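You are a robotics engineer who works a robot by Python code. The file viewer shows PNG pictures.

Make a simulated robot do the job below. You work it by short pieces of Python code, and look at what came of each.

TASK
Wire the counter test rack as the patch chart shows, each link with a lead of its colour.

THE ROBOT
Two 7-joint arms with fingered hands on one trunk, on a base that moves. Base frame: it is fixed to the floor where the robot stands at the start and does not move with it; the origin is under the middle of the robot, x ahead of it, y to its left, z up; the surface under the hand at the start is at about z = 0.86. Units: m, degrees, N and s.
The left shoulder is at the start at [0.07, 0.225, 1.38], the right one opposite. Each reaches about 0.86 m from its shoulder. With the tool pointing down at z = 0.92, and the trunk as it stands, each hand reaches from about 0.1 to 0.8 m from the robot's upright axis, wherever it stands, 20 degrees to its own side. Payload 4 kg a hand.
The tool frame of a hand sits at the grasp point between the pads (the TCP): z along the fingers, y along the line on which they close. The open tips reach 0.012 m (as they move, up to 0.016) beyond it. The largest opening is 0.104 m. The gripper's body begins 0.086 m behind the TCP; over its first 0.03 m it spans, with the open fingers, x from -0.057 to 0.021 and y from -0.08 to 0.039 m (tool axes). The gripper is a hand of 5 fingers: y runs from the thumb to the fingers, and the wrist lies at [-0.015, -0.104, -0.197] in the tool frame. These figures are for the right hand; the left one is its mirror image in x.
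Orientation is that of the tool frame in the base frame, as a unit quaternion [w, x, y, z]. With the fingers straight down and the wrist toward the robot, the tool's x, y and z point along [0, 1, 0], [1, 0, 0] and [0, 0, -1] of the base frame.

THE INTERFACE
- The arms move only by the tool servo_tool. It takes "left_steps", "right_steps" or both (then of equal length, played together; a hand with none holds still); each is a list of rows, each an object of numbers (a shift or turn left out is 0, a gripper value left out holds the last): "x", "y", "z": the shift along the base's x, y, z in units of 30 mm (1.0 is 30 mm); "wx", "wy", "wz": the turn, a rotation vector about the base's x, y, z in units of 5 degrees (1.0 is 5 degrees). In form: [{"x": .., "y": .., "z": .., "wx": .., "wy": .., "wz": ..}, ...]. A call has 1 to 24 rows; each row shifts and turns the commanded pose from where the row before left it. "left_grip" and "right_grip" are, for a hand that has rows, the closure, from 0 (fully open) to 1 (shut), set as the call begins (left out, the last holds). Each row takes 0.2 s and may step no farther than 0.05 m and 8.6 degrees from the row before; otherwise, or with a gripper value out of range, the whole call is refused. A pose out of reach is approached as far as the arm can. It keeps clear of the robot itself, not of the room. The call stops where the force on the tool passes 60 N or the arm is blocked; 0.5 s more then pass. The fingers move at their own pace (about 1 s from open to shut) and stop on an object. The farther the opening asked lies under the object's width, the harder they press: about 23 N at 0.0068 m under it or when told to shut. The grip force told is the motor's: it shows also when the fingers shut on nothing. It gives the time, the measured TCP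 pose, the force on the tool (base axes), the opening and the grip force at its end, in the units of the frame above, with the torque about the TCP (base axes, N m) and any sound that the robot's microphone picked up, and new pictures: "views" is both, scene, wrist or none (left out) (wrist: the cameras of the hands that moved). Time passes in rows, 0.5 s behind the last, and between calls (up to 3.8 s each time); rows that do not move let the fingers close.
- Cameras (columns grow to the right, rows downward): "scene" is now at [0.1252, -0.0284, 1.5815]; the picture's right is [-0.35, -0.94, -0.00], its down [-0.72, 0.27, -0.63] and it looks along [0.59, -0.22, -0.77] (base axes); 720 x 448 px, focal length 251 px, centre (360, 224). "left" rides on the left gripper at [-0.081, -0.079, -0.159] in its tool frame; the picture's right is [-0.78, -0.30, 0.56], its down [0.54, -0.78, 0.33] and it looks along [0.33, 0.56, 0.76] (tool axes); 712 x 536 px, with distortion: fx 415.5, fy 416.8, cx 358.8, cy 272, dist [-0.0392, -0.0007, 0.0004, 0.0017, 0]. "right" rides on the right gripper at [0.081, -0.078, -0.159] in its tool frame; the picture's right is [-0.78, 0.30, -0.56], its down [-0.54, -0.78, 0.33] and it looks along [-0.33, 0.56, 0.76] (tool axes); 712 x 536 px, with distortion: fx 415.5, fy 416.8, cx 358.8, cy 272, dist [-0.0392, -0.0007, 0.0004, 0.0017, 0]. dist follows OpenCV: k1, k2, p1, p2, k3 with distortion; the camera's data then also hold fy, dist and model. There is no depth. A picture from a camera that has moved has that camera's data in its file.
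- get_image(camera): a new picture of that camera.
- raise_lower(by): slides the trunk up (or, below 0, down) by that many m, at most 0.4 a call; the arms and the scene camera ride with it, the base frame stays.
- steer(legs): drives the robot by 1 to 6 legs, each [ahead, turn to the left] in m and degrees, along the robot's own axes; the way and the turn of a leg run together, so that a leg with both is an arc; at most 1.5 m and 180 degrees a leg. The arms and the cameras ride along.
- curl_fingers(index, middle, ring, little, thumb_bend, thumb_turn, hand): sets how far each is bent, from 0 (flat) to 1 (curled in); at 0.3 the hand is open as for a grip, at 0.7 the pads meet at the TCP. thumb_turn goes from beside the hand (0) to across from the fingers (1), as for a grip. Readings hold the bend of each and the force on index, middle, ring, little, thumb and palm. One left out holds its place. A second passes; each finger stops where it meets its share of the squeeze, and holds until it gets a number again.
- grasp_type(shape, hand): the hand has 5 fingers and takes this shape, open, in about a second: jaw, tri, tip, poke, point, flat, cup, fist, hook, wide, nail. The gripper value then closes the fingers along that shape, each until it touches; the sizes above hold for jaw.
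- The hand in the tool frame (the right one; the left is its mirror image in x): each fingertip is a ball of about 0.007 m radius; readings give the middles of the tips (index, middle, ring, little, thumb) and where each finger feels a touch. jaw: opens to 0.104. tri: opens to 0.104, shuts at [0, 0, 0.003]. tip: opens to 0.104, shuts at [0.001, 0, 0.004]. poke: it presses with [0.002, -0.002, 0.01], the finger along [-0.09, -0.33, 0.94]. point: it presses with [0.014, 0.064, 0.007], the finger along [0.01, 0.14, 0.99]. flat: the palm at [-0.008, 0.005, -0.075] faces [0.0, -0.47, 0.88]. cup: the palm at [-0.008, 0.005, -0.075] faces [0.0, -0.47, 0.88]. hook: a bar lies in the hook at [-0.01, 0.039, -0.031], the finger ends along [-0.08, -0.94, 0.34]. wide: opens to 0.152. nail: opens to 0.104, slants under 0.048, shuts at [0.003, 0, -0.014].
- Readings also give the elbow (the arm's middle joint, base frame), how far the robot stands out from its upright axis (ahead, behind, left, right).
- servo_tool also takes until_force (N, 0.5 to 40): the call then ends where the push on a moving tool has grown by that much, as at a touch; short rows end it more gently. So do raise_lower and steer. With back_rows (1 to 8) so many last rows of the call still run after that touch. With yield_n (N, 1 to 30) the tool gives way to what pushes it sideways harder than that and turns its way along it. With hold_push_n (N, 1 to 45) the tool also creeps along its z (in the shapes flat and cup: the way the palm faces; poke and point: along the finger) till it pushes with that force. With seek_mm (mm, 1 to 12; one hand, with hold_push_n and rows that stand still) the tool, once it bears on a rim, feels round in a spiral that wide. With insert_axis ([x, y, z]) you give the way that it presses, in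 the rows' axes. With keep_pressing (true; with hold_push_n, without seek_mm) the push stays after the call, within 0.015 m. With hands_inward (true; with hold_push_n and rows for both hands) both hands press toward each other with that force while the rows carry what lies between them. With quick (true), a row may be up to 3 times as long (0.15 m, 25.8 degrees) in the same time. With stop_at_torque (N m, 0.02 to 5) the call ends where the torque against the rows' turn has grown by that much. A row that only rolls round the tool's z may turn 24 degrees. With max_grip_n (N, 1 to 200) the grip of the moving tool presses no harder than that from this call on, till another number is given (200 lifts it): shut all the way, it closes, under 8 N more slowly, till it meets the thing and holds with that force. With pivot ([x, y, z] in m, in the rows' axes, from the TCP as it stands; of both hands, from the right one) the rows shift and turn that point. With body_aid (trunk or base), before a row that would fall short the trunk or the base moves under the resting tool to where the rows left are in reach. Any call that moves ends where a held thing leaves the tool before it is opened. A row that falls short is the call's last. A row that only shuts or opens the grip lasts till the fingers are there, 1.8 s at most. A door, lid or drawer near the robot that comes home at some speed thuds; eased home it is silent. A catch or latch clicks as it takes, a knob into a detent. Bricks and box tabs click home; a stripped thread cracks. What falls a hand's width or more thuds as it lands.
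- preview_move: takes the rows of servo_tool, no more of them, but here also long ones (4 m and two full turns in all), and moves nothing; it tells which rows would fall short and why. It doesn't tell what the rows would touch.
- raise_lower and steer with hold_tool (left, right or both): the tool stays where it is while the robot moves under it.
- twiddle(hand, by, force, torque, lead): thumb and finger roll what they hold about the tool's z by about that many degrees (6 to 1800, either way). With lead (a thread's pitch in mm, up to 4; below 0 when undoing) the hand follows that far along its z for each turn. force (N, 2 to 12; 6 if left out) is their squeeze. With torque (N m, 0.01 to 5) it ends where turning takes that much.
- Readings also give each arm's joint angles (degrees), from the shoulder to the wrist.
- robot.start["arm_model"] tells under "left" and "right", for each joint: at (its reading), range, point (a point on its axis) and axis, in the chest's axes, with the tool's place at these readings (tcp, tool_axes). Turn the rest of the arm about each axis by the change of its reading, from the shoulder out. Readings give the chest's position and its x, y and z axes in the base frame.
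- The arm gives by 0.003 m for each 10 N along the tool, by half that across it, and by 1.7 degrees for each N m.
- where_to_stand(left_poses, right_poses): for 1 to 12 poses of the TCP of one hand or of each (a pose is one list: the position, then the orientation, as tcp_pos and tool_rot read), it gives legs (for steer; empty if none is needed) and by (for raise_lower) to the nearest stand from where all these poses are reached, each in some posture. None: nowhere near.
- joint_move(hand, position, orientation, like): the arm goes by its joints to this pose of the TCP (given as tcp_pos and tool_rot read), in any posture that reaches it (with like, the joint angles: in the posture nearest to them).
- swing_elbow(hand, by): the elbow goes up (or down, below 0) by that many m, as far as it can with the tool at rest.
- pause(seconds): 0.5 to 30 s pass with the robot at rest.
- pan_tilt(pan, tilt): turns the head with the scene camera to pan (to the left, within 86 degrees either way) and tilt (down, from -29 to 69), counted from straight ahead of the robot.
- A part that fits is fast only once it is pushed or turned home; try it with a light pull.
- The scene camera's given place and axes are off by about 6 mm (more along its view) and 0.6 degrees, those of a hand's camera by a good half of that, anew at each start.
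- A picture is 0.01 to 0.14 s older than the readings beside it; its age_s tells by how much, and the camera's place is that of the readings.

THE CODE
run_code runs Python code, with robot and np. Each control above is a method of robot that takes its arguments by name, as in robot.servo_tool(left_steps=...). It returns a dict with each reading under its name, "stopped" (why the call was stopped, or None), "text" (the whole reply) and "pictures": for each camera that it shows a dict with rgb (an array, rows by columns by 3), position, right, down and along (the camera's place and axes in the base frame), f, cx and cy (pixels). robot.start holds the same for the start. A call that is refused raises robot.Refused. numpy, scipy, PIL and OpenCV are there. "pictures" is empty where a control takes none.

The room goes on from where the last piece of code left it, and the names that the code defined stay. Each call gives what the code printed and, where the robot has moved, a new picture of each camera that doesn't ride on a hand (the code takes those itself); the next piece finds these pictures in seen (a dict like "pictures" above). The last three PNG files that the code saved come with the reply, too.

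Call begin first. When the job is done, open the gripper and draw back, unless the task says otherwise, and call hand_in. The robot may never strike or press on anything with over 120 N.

Request:
begin()

```text
The code runs in /workdir/runs/start0.
time_s: 0.0
left_tcp_pos: [0.6256, 0.0516, 1.3228]
left_tool_rot: [-0.001, 0.706, 0.708, -0.001]
left_force: [-0.6, 0.3, -0.1]
left_torque: [-0.01, 0.01, 0.04]
left_finger_gap: 0.1035
left_finger_force: 0.1
left_shape: jaw
left_bend: [0.3, 0.3, 0.3, 0.3, 0.3, 0.97]
left_finger forces: [0.0, 0.0, 0.0, 0.1, 0.0, 0.0]
left_fingertips: [[-0.0058, 0.0575, 0.0033], [0.0111, 0.059, 0.0037], [0.0278, 0.06, 0.0], [0.0424, 0.0572, -0.0185], [0.0003, -0.0594, 0.0016]]
left_joint angles: [79.2, 11.9, -47.5, 85.4, 38.6, -106.5, 47.2]
left_elbow: [0.3949, 0.2771, 1.3316]
right_tcp_pos: [0.4098, -0.3492, 1.3245]
right_tool_rot: [0.0, 0.706, 0.708, 0.0]
right_force: [-0.7, -0.6, -0.1]
right_torque: [0.01, 0.0, 0.02]
right_finger_gap: 0.1035
right_finger_force: 0.1
right_shape: jaw
right_bend: [0.3, 0.3, 0.3, 0.3, 0.3, 0.97]
right_finger forces: [0.0, 0.0, 0.0, 0.0, 0.1, 0.0]
right_fingertips: [[0.0047, 0.0569, 0.0029], [-0.0109, 0.0584, 0.0035], [-0.0279, 0.0591, 0.0002], [-0.0432, 0.0565, -0.0188], [-0.0004, -0.059, 0.0026]]
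right_joint angles: [41.3, 78.0, -4.2, 130.0, 81.0, -97.9, 40.3]
right_elbow: [0.1304, -0.547, 1.34]
trunk travel left (down, up): [-0.875, 0.065]
robot x, y, heading: [0.0056, -0.0019, 0.1]
stands out: [0.701, 0.27, 0.355, 0.623]
chest position: [-0.0002, -0.0011, 1.3809]
chest axes: [[1.0, 0.0, -0.0002], [0.0, 1.0, 0.0001], [0.0002, -0.0001, 1.0]]
head pan, tilt: [-20.7, 50.8]
at 0 s; pictures: scene
```

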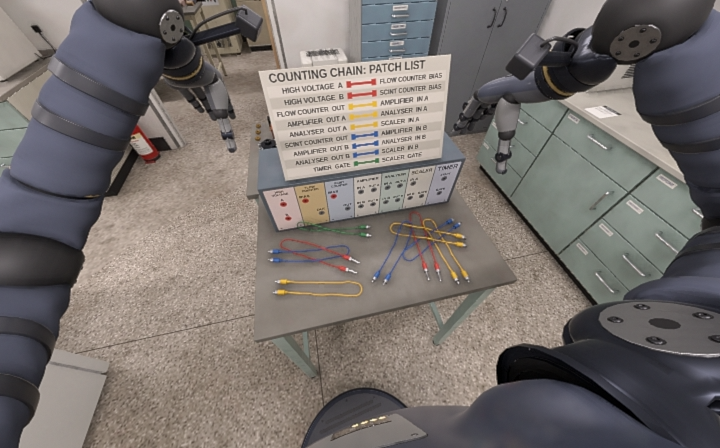

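```python
from PIL import Image
import cv2, json
print(robot.start.keys())
print(robot.start['text'])
print(robot.start['arm_model'])
def sv(p,name,scale=1,crop=None):
    im=p['rgb'] if isinstance(p,dict) else p
    if crop: im=im[crop[1]:crop[3],crop[0]:crop[2]]
    if scale!=1: im=cv2.resize(im,None,fx=scale,fy=scale,interpolation=cv2.INTER_CUBIC)
    Image.fromarray(im).save(name)
r=robot.get_image(camera='scene')
print(r.keys()); p=r['pictures']['scene']; print({k:v for k,v in p.items() if k!='rgb'})
sv(p,'a.png',4,(240,40,530,350))
for c in ['left','right']:
    r=robot.get_image(camera=c); p=r['pictures'][c]; print({k:v for k,v in p.items() if k!='rgb'}); sv(p,c+'.png')
```

```text
dict_keys(['stopped', 'text', 'time_s', 'left_tcp_pos', 'left_tool_rot', 'left_force', 'left_torque', 'left_finger_gap', 'left_finger_force', 'left_shape', 'left_bend', 'left_finger forces', 'left_fingertips', 'left_joint angles', 'left_elbow', 'right_tcp_pos', 'right_tool_rot', 'right_force', 'right_torque', 'right_finger_gap', 'right_finger_force', 'right_shape', 'right_bend', 'right_finger forces', 'right_fingertips', 'right_joint angles', 'right_elbow', 'trunk travel left (down, up)', 'robot x, y, heading', 'stands out', 'chest position', 'chest axes', 'head pan, tilt', 'pictures', 'arm_model'])
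time_s: 0.0
left_tcp_pos: [0.6256, 0.0516, 1.3228]
left_tool_rot: [-0.001, 0.706, 0.708, -0.001]
left_force: [-0.6, 0.3, -0.1]
left_torque: [-0.01, 0.01, 0.04]
left_finger_gap: 0.1035
left_finger_force: 0.1
left_shape: jaw
left_bend: [0.3, 0.3, 0.3, 0.3, 0.3, 0.97]
left_finger forces: [0.0, 0.0, 0.0, 0.1, 0.0, 0.0]
left_fingertips: [[-0.0058, 0.0575, 0.0033], [0.0111, 0.059, 0.0037], [0.0278, 0.06, 0.0], [0.0424, 0.0572, -0.0185], [0.0003, -0.0594, 0.0016]]
left_joint angles: [79.2, 11.9, -47.5, 85.4, 38.6, -106.5, 47.2]
left_elbow: [0.3949, 0.2771, 1.3316]
right_tcp_pos: [0.4098, -0.3492, 1.3245]
right_tool_rot: [0.0, 0.706, 0.708, 0.0]
right_force: [-0.7, -0.6, -0.1]
right_torque: [0.01, 0.0, 0.02]
right_finger_gap: 0.1035
right_finger_force: 0.1
right_shape: jaw
right_bend: [0.3, 0.3, 0.3, 0.3, 0.3, 0.97]
right_finger forces: [0.0, 0.0, 0.0, 0.0, 0.1, 0.0]
right_fingertips: [[0.0047, 0.0569, 0.0029], [-0.0109, 0.0584, 0.0035], [-0.0279, 0.0591, 0.0002], [-0.0432, 0.0565, -0.0188], [-0.0004, -0.059, 0.0026]]
right_joint angles: [41.3, 78.0, -4.2, 130.0, 81.0, -97.9, 40.3]
right_elbow: [0.1304, -0.547, 1.34]
trunk travel left (down, up): [-0.875, 0.065]
robot x, y, heading: [0.0056, -0.0019, 0.1]
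stands out: [0.701, 0.27, 0.355, 0.623]
chest position: [-0.0002, -0.0011, 1.3809]
chest axes: [[1.0, 0.0, -0.0002], [0.0, 1.0, 0.0001], [0.0002, -0.0001, 1.0]]
head pan, tilt: [-20.7, 50.8]
{'left': {'at': [79.19, 11.91, -47.48, 85.44, 38.63, -106.47, 47.15], 'range': [[-66.0, 170.0], [-23.0, 147.0], [-147.0, 147.0], [2.0, 144.0], [-164.0, 164.0], [-115.0, 115.0], [-172.0, 172.0]], 'point': [[0.0697, 0.1552, 0.0001], [0.0697, 0.2252, 0.0], [0.1649, 0.2456, -0.0181], [0.3924, 0.2789, -0.0477], [0.446, 0.2144, 0.009], [0.5201, 0.0664, 0.1395], [0.5532, 0.0664, 0.0955]], 'axis': [[0.0, -1.0, 0.0001], [0.1873, 0.0001, 0.9823], [-0.9612, -0.2063, 0.1833], [-0.001, -0.6614, -0.75], [-0.3515, 0.7024, -0.6189], [-0.5853, -0.6808, -0.4403], [-0.601, -0.0001, 0.7992]], 'slides': [False, False, False, False, False, False, False], 'tcp': [0.6244, 0.0514, -0.0579], 'tool_axes': [[-0.001, 1.0, -0.0006], [1.0, 0.001, -0.001], [-0.001, -0.0006, -1.0]]}, 'right': {'at': [41.34, 78.03, -4.16, 130.02, 80.99, -97.85, 40.28], 'range': [[-66.0, 170.0], [-23.0, 147.0], [-147.0, 147.0], [2.0, 144.0], [-164.0, 164.0], [-115.0, 115.0], [-172.0, 172.0]], 'point': [[0.0697, -0.1548, 0.0001], [0.0697, -0.2248, 0.0001], [0.0833, -0.3216, -0.0153], [0.1309, -0.5473, -0.0391], [0.1949, -0.4986, 0.0223], [0.3047, -0.3635, 0.1411], [0.3379, -0.3635, 0.0972]], 'axis': [[0.0, -1.0, 0.0001], [-0.7506, -0.0001, -0.6607], [0.137, -0.9783, -0.1555], [-0.5902, -0.2067, 0.7803], [0.5211, 0.6407, 0.5639], [0.5164, -0.7627, 0.3894], [0.602, -0.0001, -0.7985]], 'slides': [False, False, False, False, False, False, False], 'tcp': [0.4092, -0.3485, -0.0561], 'tool_axes': [[-0.0002, 1.0, -0.0002], [1.0, 0.0002, 0.0002], [0.0002, -0.0002, -1.0]]}}
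dict_keys(['stopped', 'text', 'taken', 'pictures'])
{'position': array([ 0.1252, -0.0284,  1.5815]), 'right': array([-3.533e-01, -9.355e-01, -1.000e-04]), 'down': array([-0.7249,  0.2738, -0.6321]), 'along': array([ 0.5913, -0.2232, -0.7749]), 'f': 251.1, 'cx': 360.0, 'cy': 224.0, 'age_s': 0.114}
{'position': array([ 0.5473, -0.0306,  1.4797]), 'right': array([-0.2952, -0.7765, -0.5566]), 'down': array([-0.7783,  0.5334, -0.3313]), 'along': array([ 0.5542,  0.3354, -0.7619]), 'f': 415.5, 'cx': 358.8, 'cy': 272.0, 'fy': 416.8, 'dist': array([-0.0392, -0.0007,  0.0004,  0.0017,  0.    ]), 'model': 'radial', 'age_s': 0.1}
{'position': array([ 0.3312, -0.2681,  1.4815]), 'right': array([ 0.2954, -0.7765,  0.5565]), 'down': array([-0.7762, -0.5348, -0.3341]), 'along': array([ 0.557 , -0.3332, -0.7608]), 'f': 415.5, 'cx': 358.8, 'cy': 272.0, 'fy': 416.8, 'dist': array([-0.0392, -0.0007,  0.0004,  0.0017,  0.    ]), 'model': 'radial', 'age_s': 0.122}
at 0 s; pictures: a.png, left.png, right.png
```

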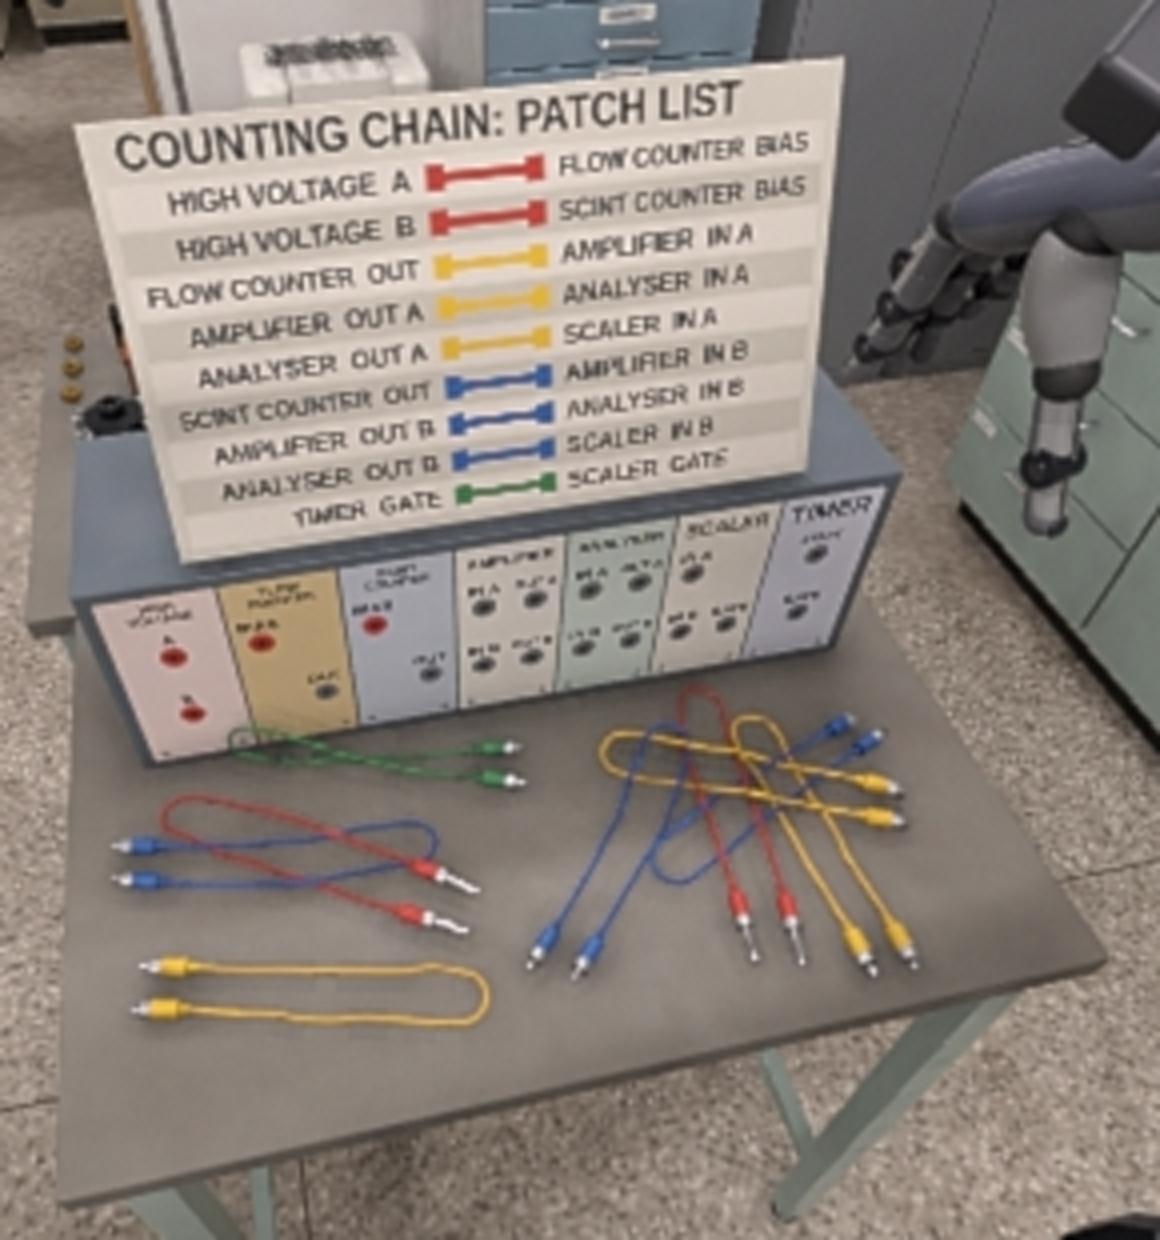

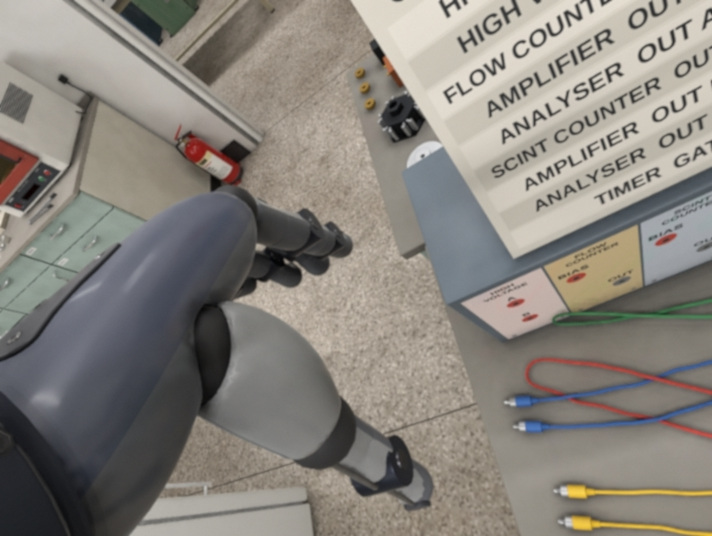

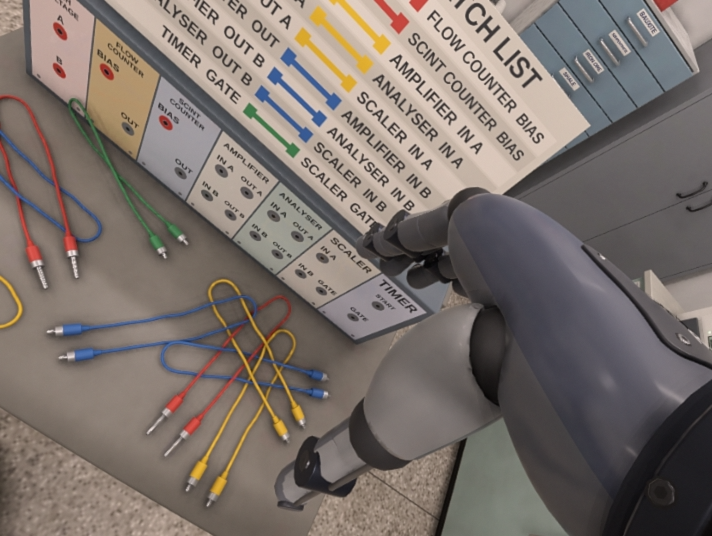

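```python
from scipy.spatial.transform import Rotation as Rot
np.set_printoptions(precision=4,suppress=True,linewidth=160)
def camR(p): 
    M=np.array([p['right'],p['down'],p['along']]).T
    u,s,vt=np.linalg.svd(M); return u@vt
def Kd(p):
    K=np.array([[p['f'],0,p['cx']],[0,p.get('fy',p['f']),p['cy']],[0,0,1.]]); d=np.array(p.get('dist',np.zeros(5)),float); return K,d
def ray(p,uv):
    K,d=Kd(p); n=cv2.undistortPoints(np.array([[uv]],float),K,d)[0,0]
    v=camR(p)@np.array([n[0],n[1],1.]); return np.array(p['position'],float),v/np.linalg.norm(v)
def onz(p,uv,z):
    o,v=ray(p,uv); return o+v*(z-o[2])/v[2]
def onplane(p,uv,p0,n):
    o,v=ray(p,uv); return o+v*np.dot(p0-o,n)/np.dot(v,n)
def proj(p,X):
    X=np.atleast_2d(np.array(X,float)); K,d=Kd(p); Xc=(X-p['position'])@camR(p)
    uv=cv2.projectPoints(Xc,np.zeros(3),np.zeros(3),K,d)[0][:,0]
    return uv[0] if len(uv)==1 else uv
def tri(obs):
    A=np.zeros((3,3));b=np.zeros(3)
    for p,uv in obs:
        o,v=ray(p,uv); M=np.eye(3)-np.outer(v,v); A+=M;b+=M@o
    X=np.linalg.solve(A,b)
    return X,[np.round(proj(p,X)-uv,1) for p,uv in obs]
S0=robot.get_image(camera='scene')['pictures']['scene']
L0=robot.get_image(camera='left')['pictures']['left']
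R0=robot.get_image(camera='right')['pictures']['right']
def s4(x,y): return (240+(x+.5)/4-.5,40+(y+.5)/4-.5)
print('HVA',tri([(S0,s4(174,657)),(L0,(515,302)),(R0,(60,31))]))
print('HVB',tri([(S0,s4(192,713)),(L0,(530,317)),(R0,(60,71))]))
print('FB',tri([(S0,s4(261,643)),(L0,(576,277)),(R0,(107,71))]))
print('SB',tri([(S0,s4(375,625)),(L0,(668,237)),(R0,(166,122))]))
print('TS',tri([(S0,s4(817,553)),(R0,(378,305))]))
print('TG',tri([(S0,s4(796,612)),(R0,(353,317))]))
print('rack br',tri([(S0,s4(838,648)),(R0,(355,342))]))
print('rack bl',tri([(S0,s4(146,766)),(L0,(503,340))]))
print('rack tl',tri([(S0,s4(72,597)),(L0,(447,304))]))
print('yel',tri([(S0,s4(175,967)),(L0,(577,491))]))
print('yel',tri([(S0,s4(857,942)),(R0,(198,470))]))
print('chart bl',tri([(S0,s4(183,562)),(L0,(513,258))]))
print('chart tr',tri([(S0,s4(843,58)),(R0,(590,124))]))
for q in [(58,1203),(1106,960)]: print(onz(S0,s4(*q),0.86))
```

```text
HVA (array([0.7265, 0.0076, 1.0067]), [array([-1. ,  0.3]), array([2.1, 3.1]), array([ 4.6, -0.7])])
HVB (array([0.7269, 0.0074, 0.9374]), [array([-0.6,  0.4]), array([1.3, 2.5]), array([ 3.7, -1.2])])
FB (array([ 0.7171, -0.0605,  1.007 ]), [array([-0.9,  0.2]), array([1.9, 2.9]), array([ 4. , -0.5])])
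SB (array([ 0.7046, -0.1514,  1.0078]), [array([-1. ,  0.1]), array([1.8, 4.4]), array([ 4.6, -0.3])])
TS (array([ 0.6212, -0.5049,  1.0449]), [array([-0.6, -0.3]), array([0.1, 1.5])])
TG (array([ 0.6266, -0.5094,  0.9725]), [array([-0.4, -0.2]), array([0.1, 1. ])])
rack br (array([ 0.6092, -0.5489,  0.9327]), [array([-1.5, -0.7]), array([0.6, 3.6])])
rack bl (array([0.7421, 0.0598, 0.8717]), [array([-0.4,  0. ]), array([ 0.8, -0.3])])
rack tl (array([0.7376, 0.061 , 1.0797]), [array([-0.6, -0. ]), array([ 1.6, -0.6])])
yel (array([0.5369, 0.0691, 0.8725]), [array([-0.4,  0.1]), array([ 1. , -0.3])])
yel (array([ 0.3623, -0.4156,  0.9009]), [array([-1.1, -0.4]), array([0.7, 2.7])])
chart bl (array([ 0.7415, -0.0211,  1.0841]), [array([-0.7,  0.1]), array([ 1.9, -1.1])])
chart tr (array([ 0.7195, -0.4922,  1.3604]), [array([-0.6,  2.3]), array([ 5.1, -2.8])])
[0.3984 0.173  0.86  ]
[ 0.2917 -0.6153  0.86  ]
at 0 s; pictures: none, as the robot has not moved
```

```python
import time,datetime
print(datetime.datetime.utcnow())
ST=dict(robot.start)
def upd(r):
    for k,v in r.items():
        if k not in('pictures',): ST[k]=v
    return r
def q2R(q): return Rot.from_quat([q[1],q[2],q[3],q[0]]).as_matrix()
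def R2q(R):
    q=Rot.from_matrix(R).as_quat(); return [float(q[3]),float(q[0]),float(q[1]),float(q[2])]
def pose(h): return np.array(ST[h+'_tcp_pos'],float),q2R(ST[h+'_tool_rot'])
for sh in ['tri','nail','tip']:
    r=upd(robot.grasp_type(shape=sh,hand='right'))
    print(sh,r['right_fingertips'],r['right_bend'],r['right_finger_gap'])
    r=upd(robot.servo_tool(right_steps=[{}]*3,right_grip=0.88,views='both'))
    print(sh,r['right_fingertips'],r['right_bend'],r['right_finger_gap'])
    a=r['pictures']['right']['rgb']; b=cv2.resize(r['pictures']['scene']['rgb'][0:201,420:687],(712,536),interpolation=cv2.INTER_CUBIC)
    sv(np.hstack([a,b]),sh+'.png')
print(r['text'])
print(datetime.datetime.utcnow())
```

```text
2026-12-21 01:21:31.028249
tri [[0.0089, 0.0575, 0.0036], [-0.0088, 0.0586, 0.0043], [-0.025, -0.0078, -0.0504], [-0.036, -0.009, -0.0562], [-0.0004, -0.059, 0.0026]] [0.31, 0.3, 0.92, 0.92, 0.3, 0.97] 0.1022
tri [[0.0081, 0.0132, 0.0047], [-0.0089, 0.0139, 0.0038], [-0.0254, -0.0076, -0.0557], [-0.037, -0.0083, -0.0619], [-0.0002, -0.0146, 0.0024]] [0.65, 0.65, 0.96, 0.96, 0.66, 1.0] 0.0109
nail [[0.0001, 0.0594, 0.0027], [-0.0087, -0.0042, -0.0462], [-0.0253, -0.0073, -0.0565], [-0.037, -0.0083, -0.0619], [0.0003, -0.0582, 0.0024]] [0.3, 0.92, 0.95, 0.96, 0.35, 0.98] 0.097
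nail [[0.0036, 0.0127, -0.0149], [-0.009, -0.0028, -0.0468], [-0.0246, -0.0067, -0.0556], [-0.0364, -0.0081, -0.0622], [0.0031, -0.0142, -0.0149]] [0.74, 0.93, 0.95, 0.96, 0.5, 1.0] 0.0129
tip [[-0.0003, 0.0558, 0.0029], [-0.0091, -0.0042, -0.0465], [-0.0246, -0.0065, -0.056], [-0.0364, -0.0081, -0.0622], [0.0011, -0.0566, 0.0011]] [0.31, 0.93, 0.95, 0.96, 0.34, 0.98] 0.096
tip [[0.0012, 0.0132, 0.0038], [-0.0091, -0.0042, -0.0465], [-0.0251, -0.0068, -0.0551], [-0.0364, -0.0077, -0.0613], [0.0004, -0.0138, 0.0029]] [0.65, 0.93, 0.95, 0.96, 0.65, 1.0] 0.0127
time_s: 9.7
left_tcp_pos: [0.6255, 0.0516, 1.3228]
left_tool_rot: [-0.001, 0.706, 0.708, -0.001]
left_force: [-1.6, -0.6, -0.3]
left_mean force: [0.02, 0.17, 0.13]
left_torque: [0.01, 0.0, 0.01]
left_finger_gap: 0.1035
left_finger_force: 0.1
left_shape: jaw
left_bend: [0.3, 0.3, 0.3, 0.3, 0.3, 0.97]
left_finger forces: [0.1, 0.0, 0.1, 0.1, 0.1, 0.0]
left_fingertips: [[-0.0058, 0.0575, 0.0033], [0.0111, 0.059, 0.0037], [0.0278, 0.06, 0.0], [0.0424, 0.0572, -0.0185], [0.0003, -0.0594, 0.0016]]
left_joint angles: [79.2, 11.9, -47.5, 85.4, 38.6, -106.5, 47.2]
left_elbow: [0.3949, 0.2771, 1.3316]
right_tcp_pos: [0.4098, -0.3492, 1.3245]
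right_tool_rot: [0.0, 0.706, 0.708, 0.0]
right_force: [0.5, -0.1, 1.0]
right_mean force: [0.12, -0.1, 0.0]
right_torque: [-0.01, 0.0, -0.02]
right_finger_gap: 0.0127
right_finger_force: 0.0
right_shape: tip
right_bend: [0.65, 0.93, 0.95, 0.96, 0.65, 1.0]
right_finger forces: [0.1, 0.0, 0.1, 0.0, 0.0, 0.1]
right_fingertips: [[0.0012, 0.0132, 0.0038], [-0.0091, -0.0042, -0.0465], [-0.0251, -0.0068, -0.0551], [-0.0364, -0.0077, -0.0613], [0.0004, -0.0138, 0.0029]]
right_joint angles: [41.3, 78.0, -4.2, 130.0, 81.0, -97.9, 40.3]
right_elbow: [0.1304, -0.547, 1.34]
right joints allow a turn about the tool's z of: [30.0, -200.0]
trunk travel left (down, up): [-0.875, 0.065]
robot x, y, heading: [0.0056, -0.0019, 0.1]
stands out: [0.701, 0.27, 0.355, 0.623]
chest position: [-0.0003, -0.0011, 1.3809]
chest axes: [[1.0, 0.0, -0.0002], [0.0, 1.0, 0.0002], [0.0002, -0.0002, 1.0]]
head pan, tilt: [-20.7, 50.8]
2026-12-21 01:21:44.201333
at 10 s; pictures: scene, tri.png, nail.png, tip.png
```

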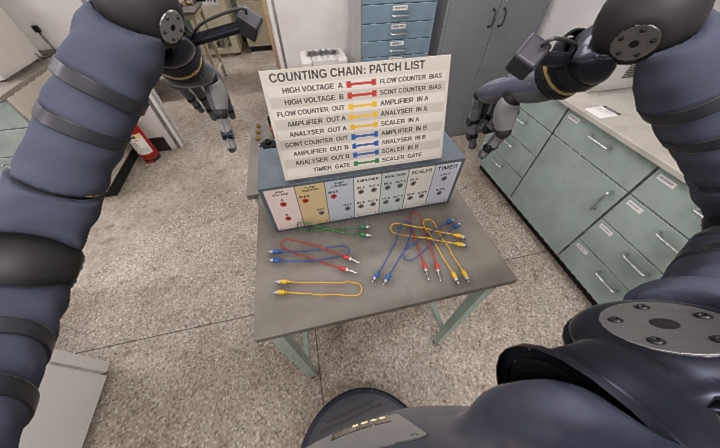

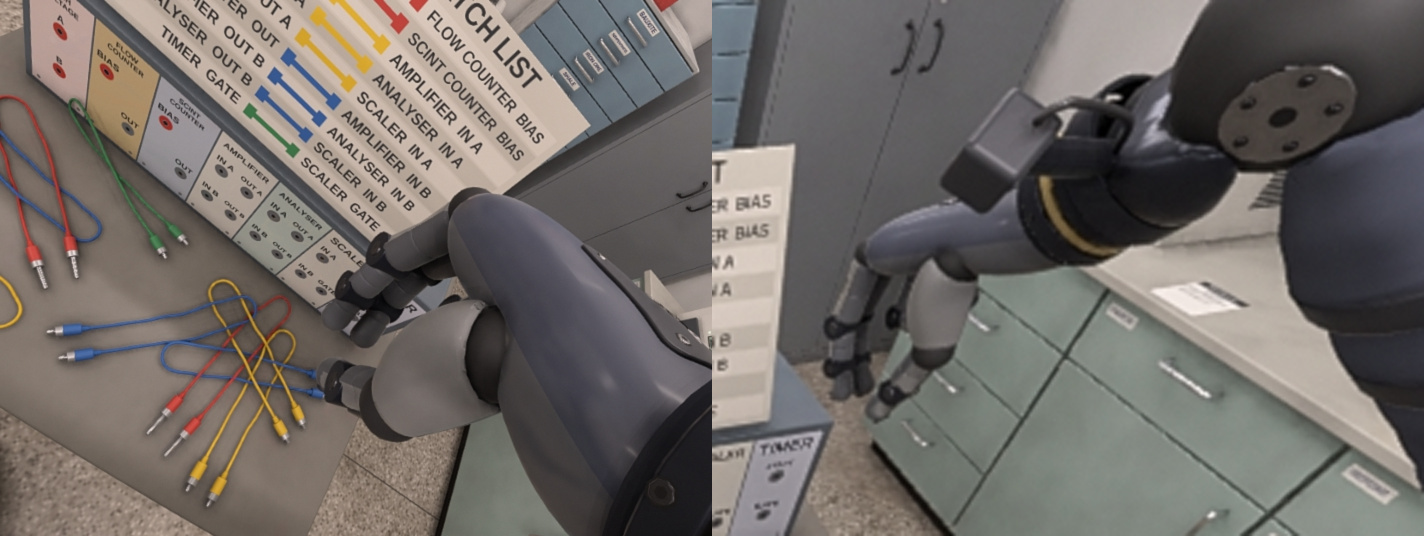

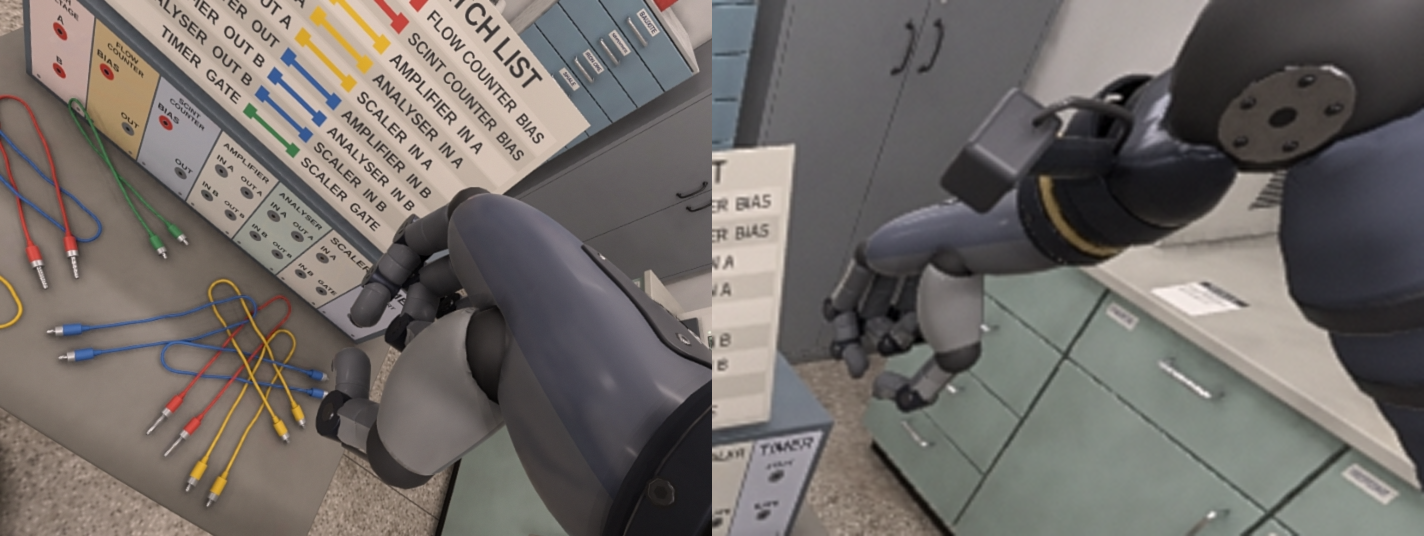

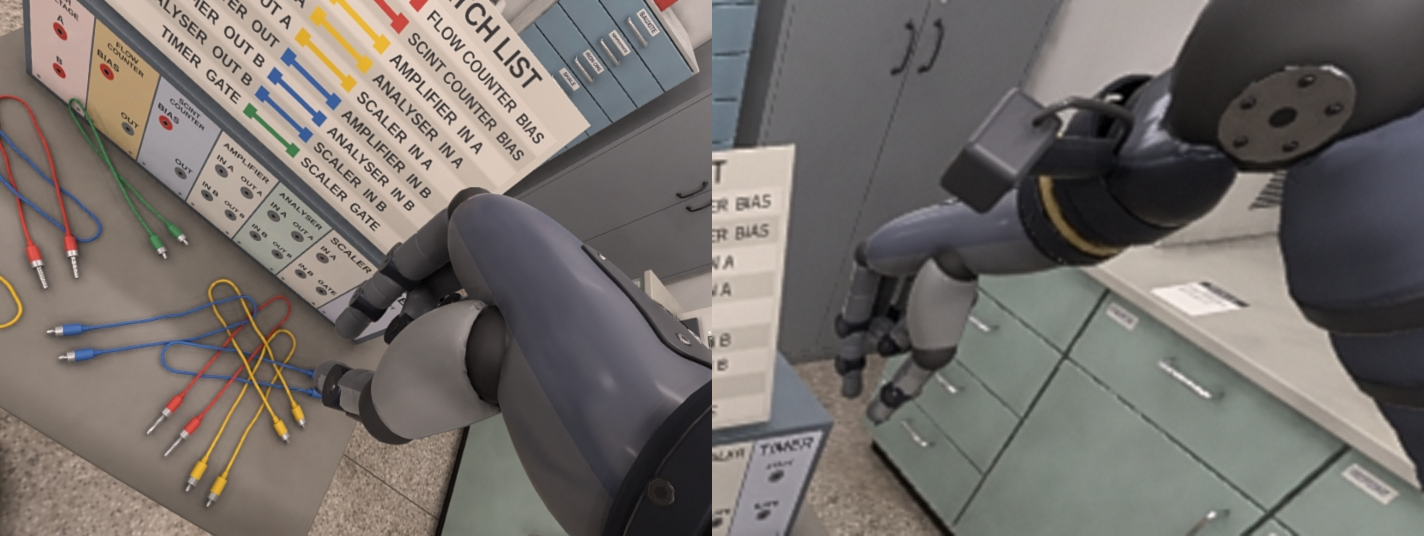

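```python
from scipy.optimize import least_squares
AM=robot.start['arm_model']
def fk(h,q,full=False):
    m=AM[h]; R=np.eye(3); t=np.zeros(3); pts=[]
    for i in range(7):
        p=np.array(m['point'][i]); a=np.array(m['axis'][i]); a=a/np.linalg.norm(a)
        pts.append(R@p+t)
        Ri=Rot.from_rotvec(a*np.radians(q[i]-m['at'][i])).as_matrix()
        t=t+R@(p-Ri@p); R=R@Ri
    T=np.array(m['tool_axes']).T
    out=(R@np.array(m['tcp'])+t,R@T)
    return out+(np.array(pts),) if full else out
def chest(): return np.array(ST['chest position']),np.array(ST['chest axes']).T
def ik(h,P,R,q0=None,cz=None,n=1,ch=None):
    c,C=ch if ch is not None else chest(); c=c.copy()
    if cz is not None: c[2]=cz
    Pl=C.T@(P-c); Rl=C.T@R
    rg=np.array(AM[h]['range']); lo=rg[:,0]+3; hi=rg[:,1]-3
    res=[]
    rs=np.random.RandomState(0)
    for k in range(n):
        qq=np.array(q0 if (q0 is not None and k==0) else (ST[h+'_joint angles'] if k==0 else rs.uniform(lo,hi)),float)
        qq=np.clip(qq,lo+.1,hi-.1); qs=qq.copy()
        def f(q):
            p,r=fk(h,q); return np.r_[(p-Pl)*100,Rot.from_matrix(r@Rl.T).as_rotvec()*20,(q-qs)*0.0005]
        s=least_squares(f,qq,bounds=(lo,hi),max_nfev=60)
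        res.append((np.linalg.norm(s.fun[:6]),s.x))
    return res
for h in['left','right']:
    c,C=chest(); p,R=fk(h,ST[h+'_joint angles']); print(C@p+c,pose(h)[0])
def rows_to(P0,R0,P1,R1,ds=0.03,da=6,n=None):
    rv=Rot.from_matrix(R1@R0.T).as_rotvec(degrees=True); d=np.array(P1)-P0
    if n is None: n=max(1,int(np.ceil(max(np.linalg.norm(d)/ds,np.linalg.norm(rv)/da))))
    d=d/n/0.03; rv=rv/n/5
    return [dict(x=float(d[0]),y=float(d[1]),z=float(d[2]),wx=float(rv[0]),wy=float(rv[1]),wz=float(rv[2])) for _ in range(n)]
def servo(h,rows,grip=None,**kw):
    a={h+'_steps':rows}
    if grip is not None: a[h+'_grip']=float(grip)
    r=upd(robot.servo_tool(**a,**kw))
    if r['stopped']: print('STOP:',r['stopped'])
    return r
def perr(h,P,R):
    p,r=pose(h); return np.linalg.norm(p-P),np.degrees(Rot.from_matrix(R@r.T).magnitude())
def move(h,P,R=None,ds=0.03,da=6,grip=None,fix=0,quiet=False,**kw):
    P0,R0_=pose(h); P=np.array(P,float)
    if R is None: R=R0_
    rows=rows_to(P0,R0_,P,R,ds,da)
    while rows:
        r=servo(h,rows[:24],grip,**kw); rows=rows[24:]
        if r['stopped']: break
    for i in range(fix):
        if r['stopped']: break
        e=perr(h,P,R)
        if e[0]<0.0005 and e[1]<0.4: break
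        P0,R0_=pose(h); r=servo(h,rows_to(P0,R0_,P,R,ds,da),**kw)
    e=perr(h,P,R)
    if not quiet or e[0]>0.004 or e[1]>2: print(h,'at',pose(h)[0],'err %.1fmm %.1fdeg'%(e[0]*1000,e[1]),'F',ST[h+'_force'],'q',ST[h+'_joint angles'])
    return r
def prev(h,P,R):
    P0,R0_=pose(h); r=robot.preview_move(**{h+'_steps':rows_to(P0,R0_,P,R,n=8)}); return r['text']
def pic(c):
    p=robot.get_image(camera=c)['pictures'][c]
    if c!='scene': p['tool']=pose(c)
    return p
CAMP={'right':np.array([0.081,-0.078,-0.159]),'left':np.array([-0.081,-0.079,-0.159])}
CAMR={}
for h,p in[('right',R0),('left',L0)]:
    P,R=np.array(robot.start[h+'_tcp_pos']),q2R(robot.start[h+'_tool_rot'])
    CAMR[h]=R.T@camR(p); CAMP[h]=R.T@(p['position']-P); print(CAMP[h],CAMR[h].T)
def Rz(a): return Rot.from_euler('z',a,degrees=True).as_matrix()
def graspR(h,yaw,th,flip=False):
    # plug points along yaw (horizontal); tool z pitched down th from it
    f=Rz(yaw)@np.array([1.,0,0]); t=np.radians(th); up=np.array([0,0,1.])
    z=f*np.cos(t)-up*np.sin(t); x=f*np.sin(t)+up*np.cos(t)
    if (h=='left')!=flip: x=-x
    return np.array([x,np.cross(z,x),z]).T
for cz in[1.38,1.25]:
  for flip in [False,True]:
    for P in [(0.69,0.01,0.94),(0.62,-0.5,0.94)]:
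        res=ik('right',np.array(P),graspR('right',-8,55,flip),cz=cz,n=6)
        print(cz,flip,P); 
        for e,q in res:
            if e<0.1: print('   ',np.round(q))
```

```text
[0.6242 0.0504 1.3228] [0.6255 0.0516 1.3228]
[ 0.4088 -0.3496  1.3241] [ 0.4098 -0.3492  1.3245]
[ 0.0813 -0.0784 -0.157 ] [[-0.7774  0.2933 -0.5565]
 [-0.5325 -0.7777  0.3341]
 [-0.3348  0.5561  0.7607]]
[-0.082  -0.079  -0.1567] [[-0.7757 -0.2959  0.5575]
 [ 0.5356 -0.7758  0.3335]
 [ 0.3338  0.5573  0.7603]]
1.38 False (0.69, 0.01, 0.94)
1.38 False (0.62, -0.5, 0.94)
    [ 23.  30. -17.  70. -13. -69. 124.]
    [  52.   50.  -82.   70. -161.   67.  -23.]
    [ 55.  50. -87.  70.  21. -67. 159.]
    [ 76. -11. 125.  70. 150.   2. 169.]
    [ 76. -11. 125.  70. 150.   2. 169.]
1.38 True (0.69, 0.01, 0.94)
    [ 50.   8. -62.  52.  57. -32. -62.]
    [  40.   -2.  -31.   52. -140.   43.  101.]
    [  80.    4. -133.   52.  -37.    0.   99.]
    [  80.    4. -134.   52. -129.   -0. -169.]
1.38 True (0.62, -0.5, 0.94)
    [  41.   41.  -18.   30.   95.  -67. -140.]
    [ 44.  44. -34.  30. -69.  64.  39.]
    [ 55.  50. -79.  30. -30.  56.  32.]
    [  73.   45. -144.   30. -148.  -56. -165.]
1.25 False (0.69, 0.01, 0.94)
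1.25 False (0.62, -0.5, 0.94)
    [ 30.  43. -24.  87.   2. -87. 122.]
    [  48.   57.  -58.   87. -161.   83.  -40.]
    [  86.   58. -113.   87.   37.  -73.  160.]
    [ 98. -14. 131.  87. 134.   5. 169.]
    [ 98. -14. 131.  87. 134.   5. 169.]
1.25 True (0.69, 0.01, 0.94)
    [ 65.  17. -73.  71.  59. -41. -41.]
    [  55.   13.  -55.   71. -130.   50.  130.]
    [  82.   18. -102.   71. -109.   26.  152.]
    [ 102.    6. -141.   71. -114.    2. -169.]
1.25 True (0.62, -0.5, 0.94)
    [  39.   52.  -16.   56.   95.  -72. -117.]
    [ 43.  58. -33.  56. -73.  66.  62.]
    [ 70.  65. -87.  56. -37.  53.  51.]
at 10 s; pictures: none, as the robot has not moved
```

```python
RD=np.array([[0,1,0],[1,0,0],[0,0,-1.]]).T
print(prev('right',(0.42,-0.45,1.06),RD))
move('right',(0.42,-0.45,1.06),RD,grip=0.88)
A1=pic('right'); sv(A1,'a1.png',1.6)
move('right',(0.45,-0.28,1.06),RD)
A2=pic('right'); sv(A2,'a2.png',1.6)
move('right',(0.47,-0.12,1.06),RD)
A3=pic('right'); sv(A3,'a3.png',1.6)
```

```text
every row is in reach
right fingertips at the last pose, as now bent (base frame): [[0.433, -0.449, 1.055], [0.416, -0.459, 1.106], [0.413, -0.474, 1.114], [0.412, -0.485, 1.12], [0.406, -0.449, 1.056]]
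right at [ 0.4176 -0.4514  1.0592] err 2.9mm 0.2deg F [0.5, -0.5, 0.1] q [-17.1, 44.5, 27.4, 118.0, 50.1, -74.3, 2.3]
right at [ 0.4533 -0.2786  1.0601] err 3.6mm 0.7deg F [0.0, 0.8, 0.6] q [2.9, 35.7, -5.2, 129.3, 25.1, -88.0, 25.7]
right at [ 0.467  -0.1191  1.0611] err 3.3mm 0.4deg F [-0.5, -0.6, 0.4] q [17.0, 16.8, -30.8, 125.4, 3.3, -99.4, 35.0]
at 16 s; pictures: scene, a1.png, a2.png, a3.png
```

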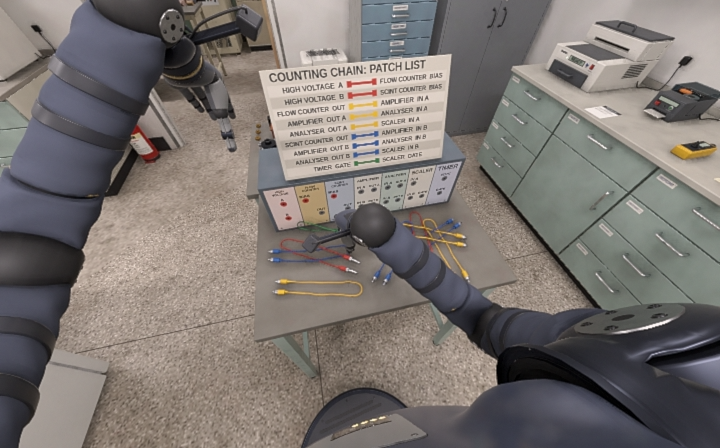

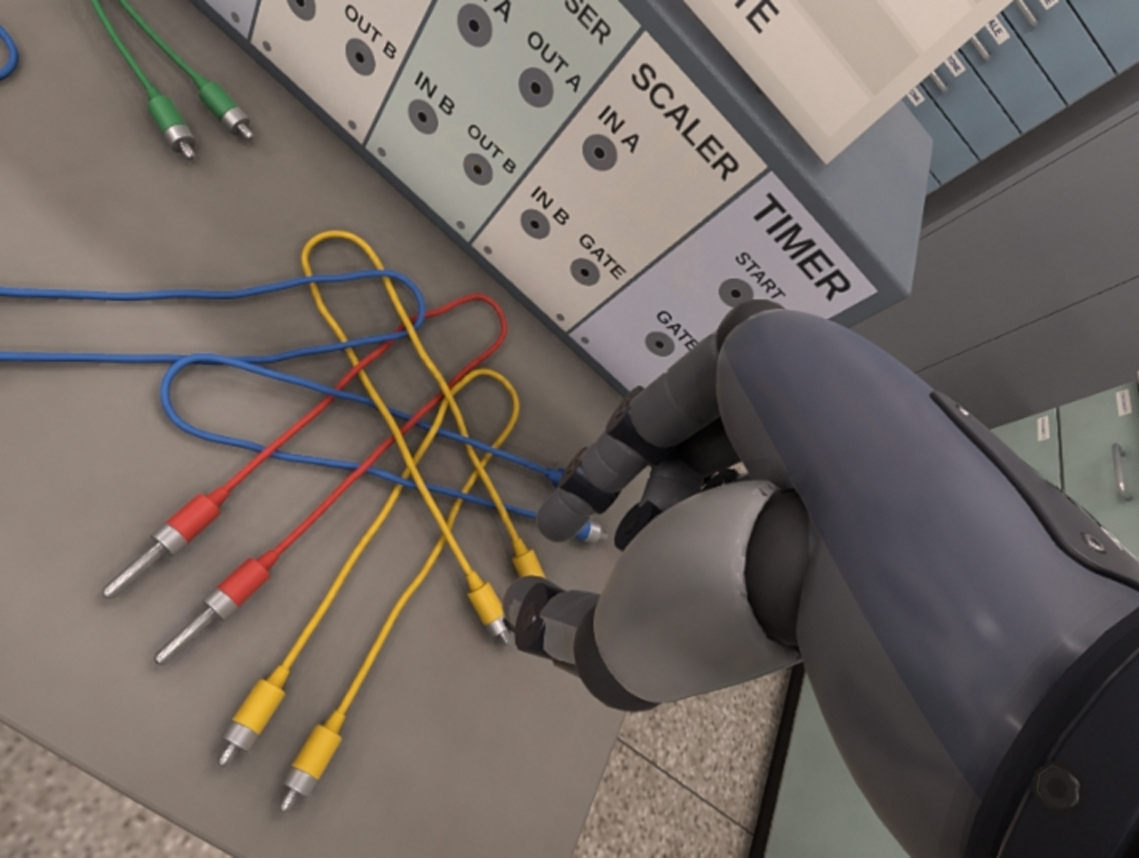

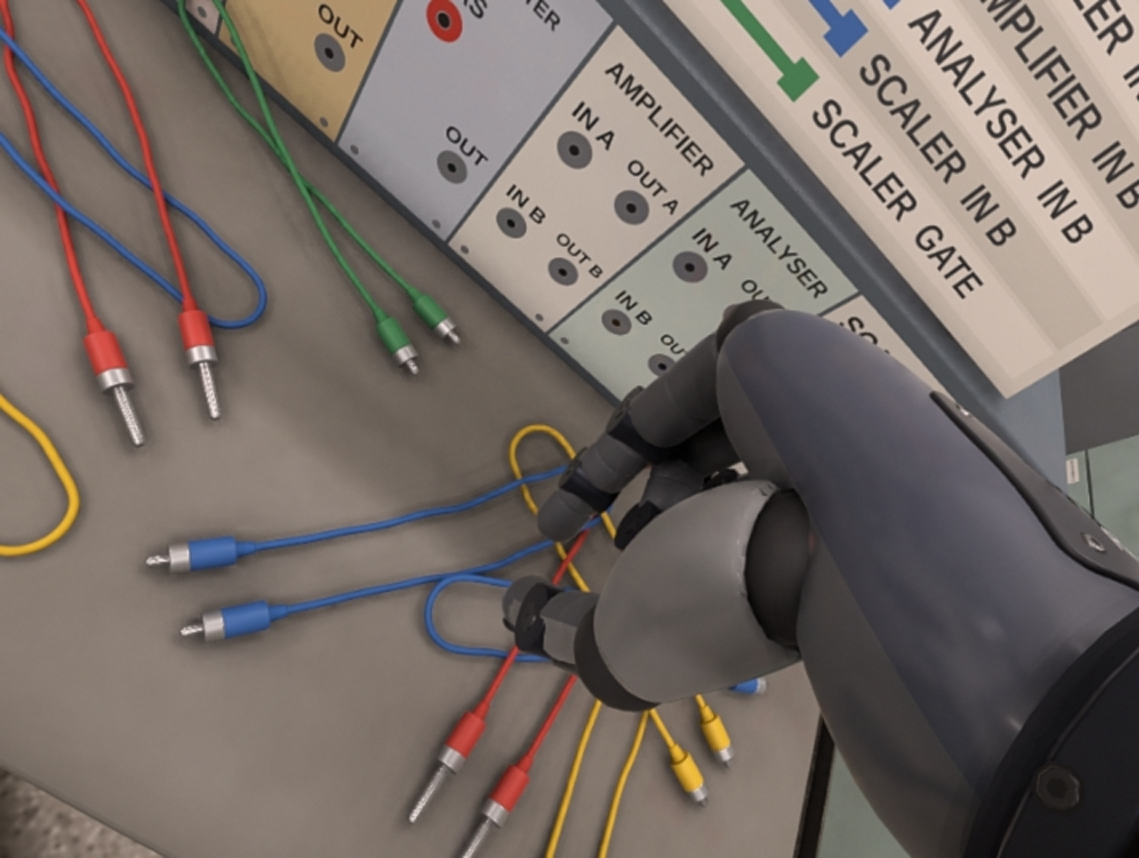

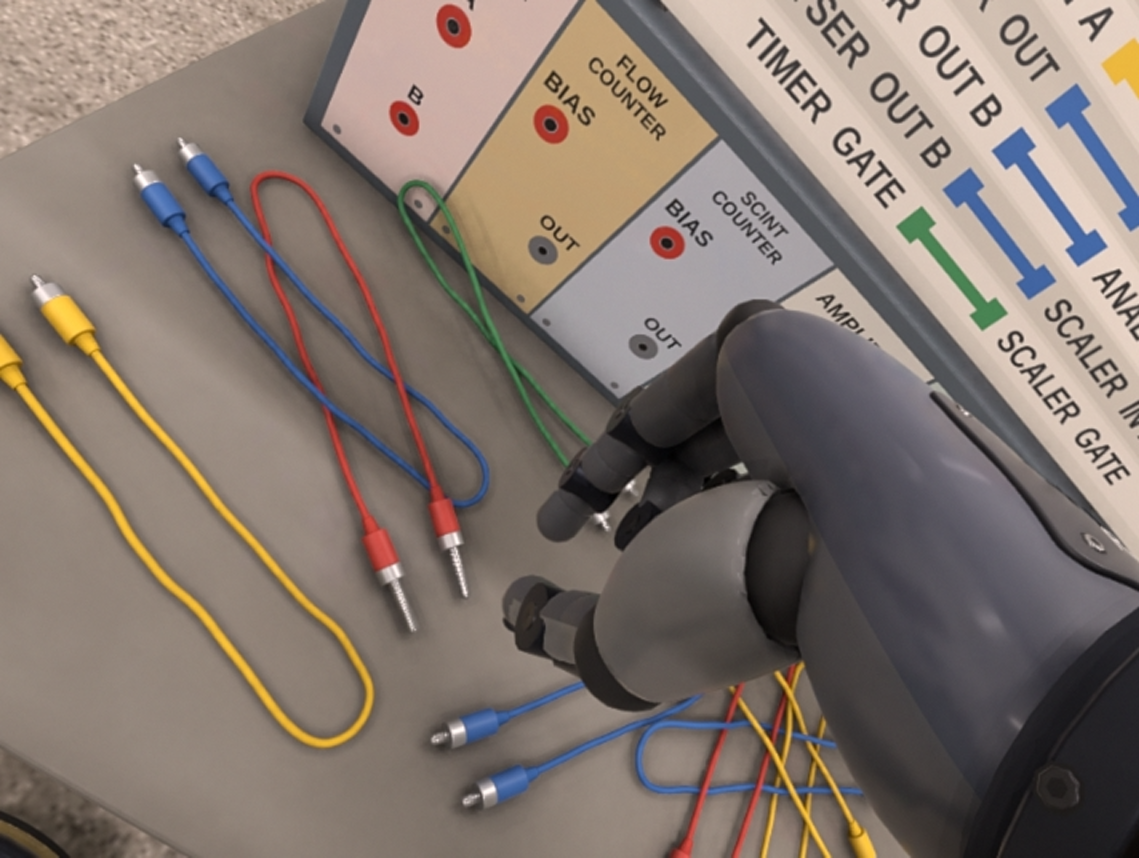

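```python
def u16(x,y,s=1.6): return ((x+.5)/s-.5,(y+.5)/s-.5)
obs={'AmpOB':[(A1,(360,57)),(A2,(563,271))],'AnIA':[(A1,(475,24)),(A2,(690,267))],'AnIB':[(A1,(423,116)),(A2,(616,322))],
'FO':[(A2,(330,52)),(A3,(542,250))],'SO':[(A2,(452,167)),(A3,(643,346))],'SB':[(A2,(445,19)),(A3,(667,242))],
'g1':[(A1,(191,156)),(A2,(415,372))],'b1':[(A2,(147,562)),(A3,(432,741))],'r1':[(A2,(215,417)),(A3,(465,597))],'r2':[(A1,(105,596)),(A2,(411,822))]}
for k,o in obs.items(): print(k,tri([(p,u16(*uv)) for p,uv in o]))
def settle(t=0.5): return upd(robot.pause(seconds=t))
print(pose('right')); settle(); print(pose('right'))
def Ry(a): return Rot.from_euler('y',a,degrees=True).as_matrix()
def Rx(a): return Rot.from_euler('x',a,degrees=True).as_matrix()
R=Rz(10)@Ry(-35)@RD
print(prev('right',(0.55,-0.14,1.0),R))
```

```text
AmpOB (array([ 0.6872, -0.2798,  0.9277]), [array([ 0.4, -0.4]), array([-0.4,  0.4])])
AnIA (array([ 0.6805, -0.3274,  0.9976]), [array([-0.1,  0.1]), array([ 0.1, -0.1])])
AnIB (array([ 0.6808, -0.327 ,  0.9276]), [array([ 0.1, -0.1]), array([-0.1,  0.1])])
FO (array([ 0.7107, -0.0996,  0.9282]), [array([-1. ,  1.3]), array([ 1. , -1.1])])
SO (array([ 0.6972, -0.1897,  0.9289]), [array([-0.8,  1. ]), array([ 0.7, -0.8])])
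SB (array([ 0.7045, -0.1472,  0.9978]), [array([-0.8,  1.2]), array([ 0.9, -0.9])])
g1 (array([ 0.6006, -0.2386,  0.869 ]), [array([ 0.4, -0.3]), array([-0.3,  0.3])])
b1 (array([ 0.4354, -0.1768,  0.873 ]), [array([-1.6,  1.9]), array([ 1.1, -1.9])])
r1 (array([ 0.5102, -0.1636,  0.8716]), [array([-1.5,  1.8]), array([ 1.2, -1.7])])
r2 (array([ 0.3808, -0.342 ,  0.8694]), [array([ 0.9, -0.9]), array([-0.6,  1. ])])
(array([ 0.467 , -0.1191,  1.0611]), array([[-0.0028,  1.    ,  0.0057],
       [ 1.    ,  0.0028,  0.    ],
       [-0.    ,  0.0057, -1.    ]]))
(array([ 0.4684, -0.1187,  1.0616]), array([[-0.0042,  1.    ,  0.0042],
       [ 1.    ,  0.0042,  0.0014],
       [ 0.0014,  0.0042, -1.    ]]))
every row is in reach
right fingertips at the last pose, as now bent (base frame): [[0.563, -0.138, 1.003], [0.522, -0.156, 1.035], [0.518, -0.173, 1.04], [0.516, -0.184, 1.044], [0.54, -0.143, 0.988]]
at 16 s; pictures: scene
```

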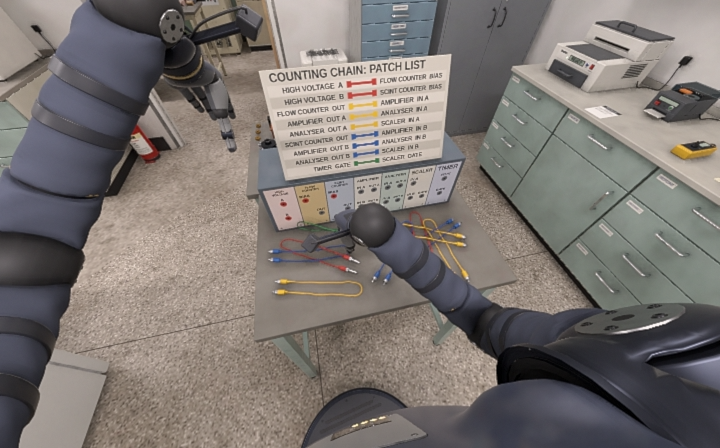

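```python
CAL=[]
def shot(h):
    settle(1.0); p=pic(h); p['h']=h; return p
for P,R in [((0.55,-0.10,1.02),Rz(10)@Ry(-35)@RD),((0.56,-0.24,1.0),Rz(15)@Ry(-40)@RD),((0.54,-0.38,1.0),Rz(0)@Ry(-40)@RD),((0.51,-0.52,1.0),Rz(10)@Ry(-40)@RD),((0.50,-0.48,1.03),Rz(35)@Ry(-25)@RD)]:
    t=prev('right',P,R)
    if 'every row is in reach' not in t: print(t); continue
    move('right',P,R); CAL.append(shot('right'))
sv(np.vstack([np.hstack([CAL[0]['rgb'],CAL[1]['rgb']]),np.hstack([CAL[2]['rgb'],CAL[3]['rgb']])]),'a.png')
```

```text
right at [ 0.5509 -0.1002  1.0193] err 1.2mm 0.1deg F [-0.5, 0.1, -0.8] q [4.4, 20.8, -32.5, 111.5, -21.8, -41.4, 43.5]
right at [ 0.5611 -0.2421  1.    ] err 2.4mm 0.2deg F [-0.6, -0.1, 0.2] q [-1.5, 39.8, -21.3, 103.8, -11.1, -13.5, 48.6]
right at [ 0.5381 -0.3781  0.9995] err 2.7mm 0.2deg F [0.0, 0.9, -0.4] q [-14.0, 40.4, -2.9, 103.3, -15.2, -13.2, 55.1]
right at [ 0.5115 -0.5213  1.001 ] err 2.2mm 0.2deg F [0.3, -0.3, 0.0] q [-19.0, 58.6, 1.9, 80.8, -5.9, 20.7, 61.6]
right at [ 0.4979 -0.4799  1.0289] err 2.4mm 0.3deg F [-0.3, 0.1, 0.4] q [0.8, 78.2, -25.8, 79.2, -19.7, 36.7, 82.3]
at 30 s; pictures: scene, a.png
```

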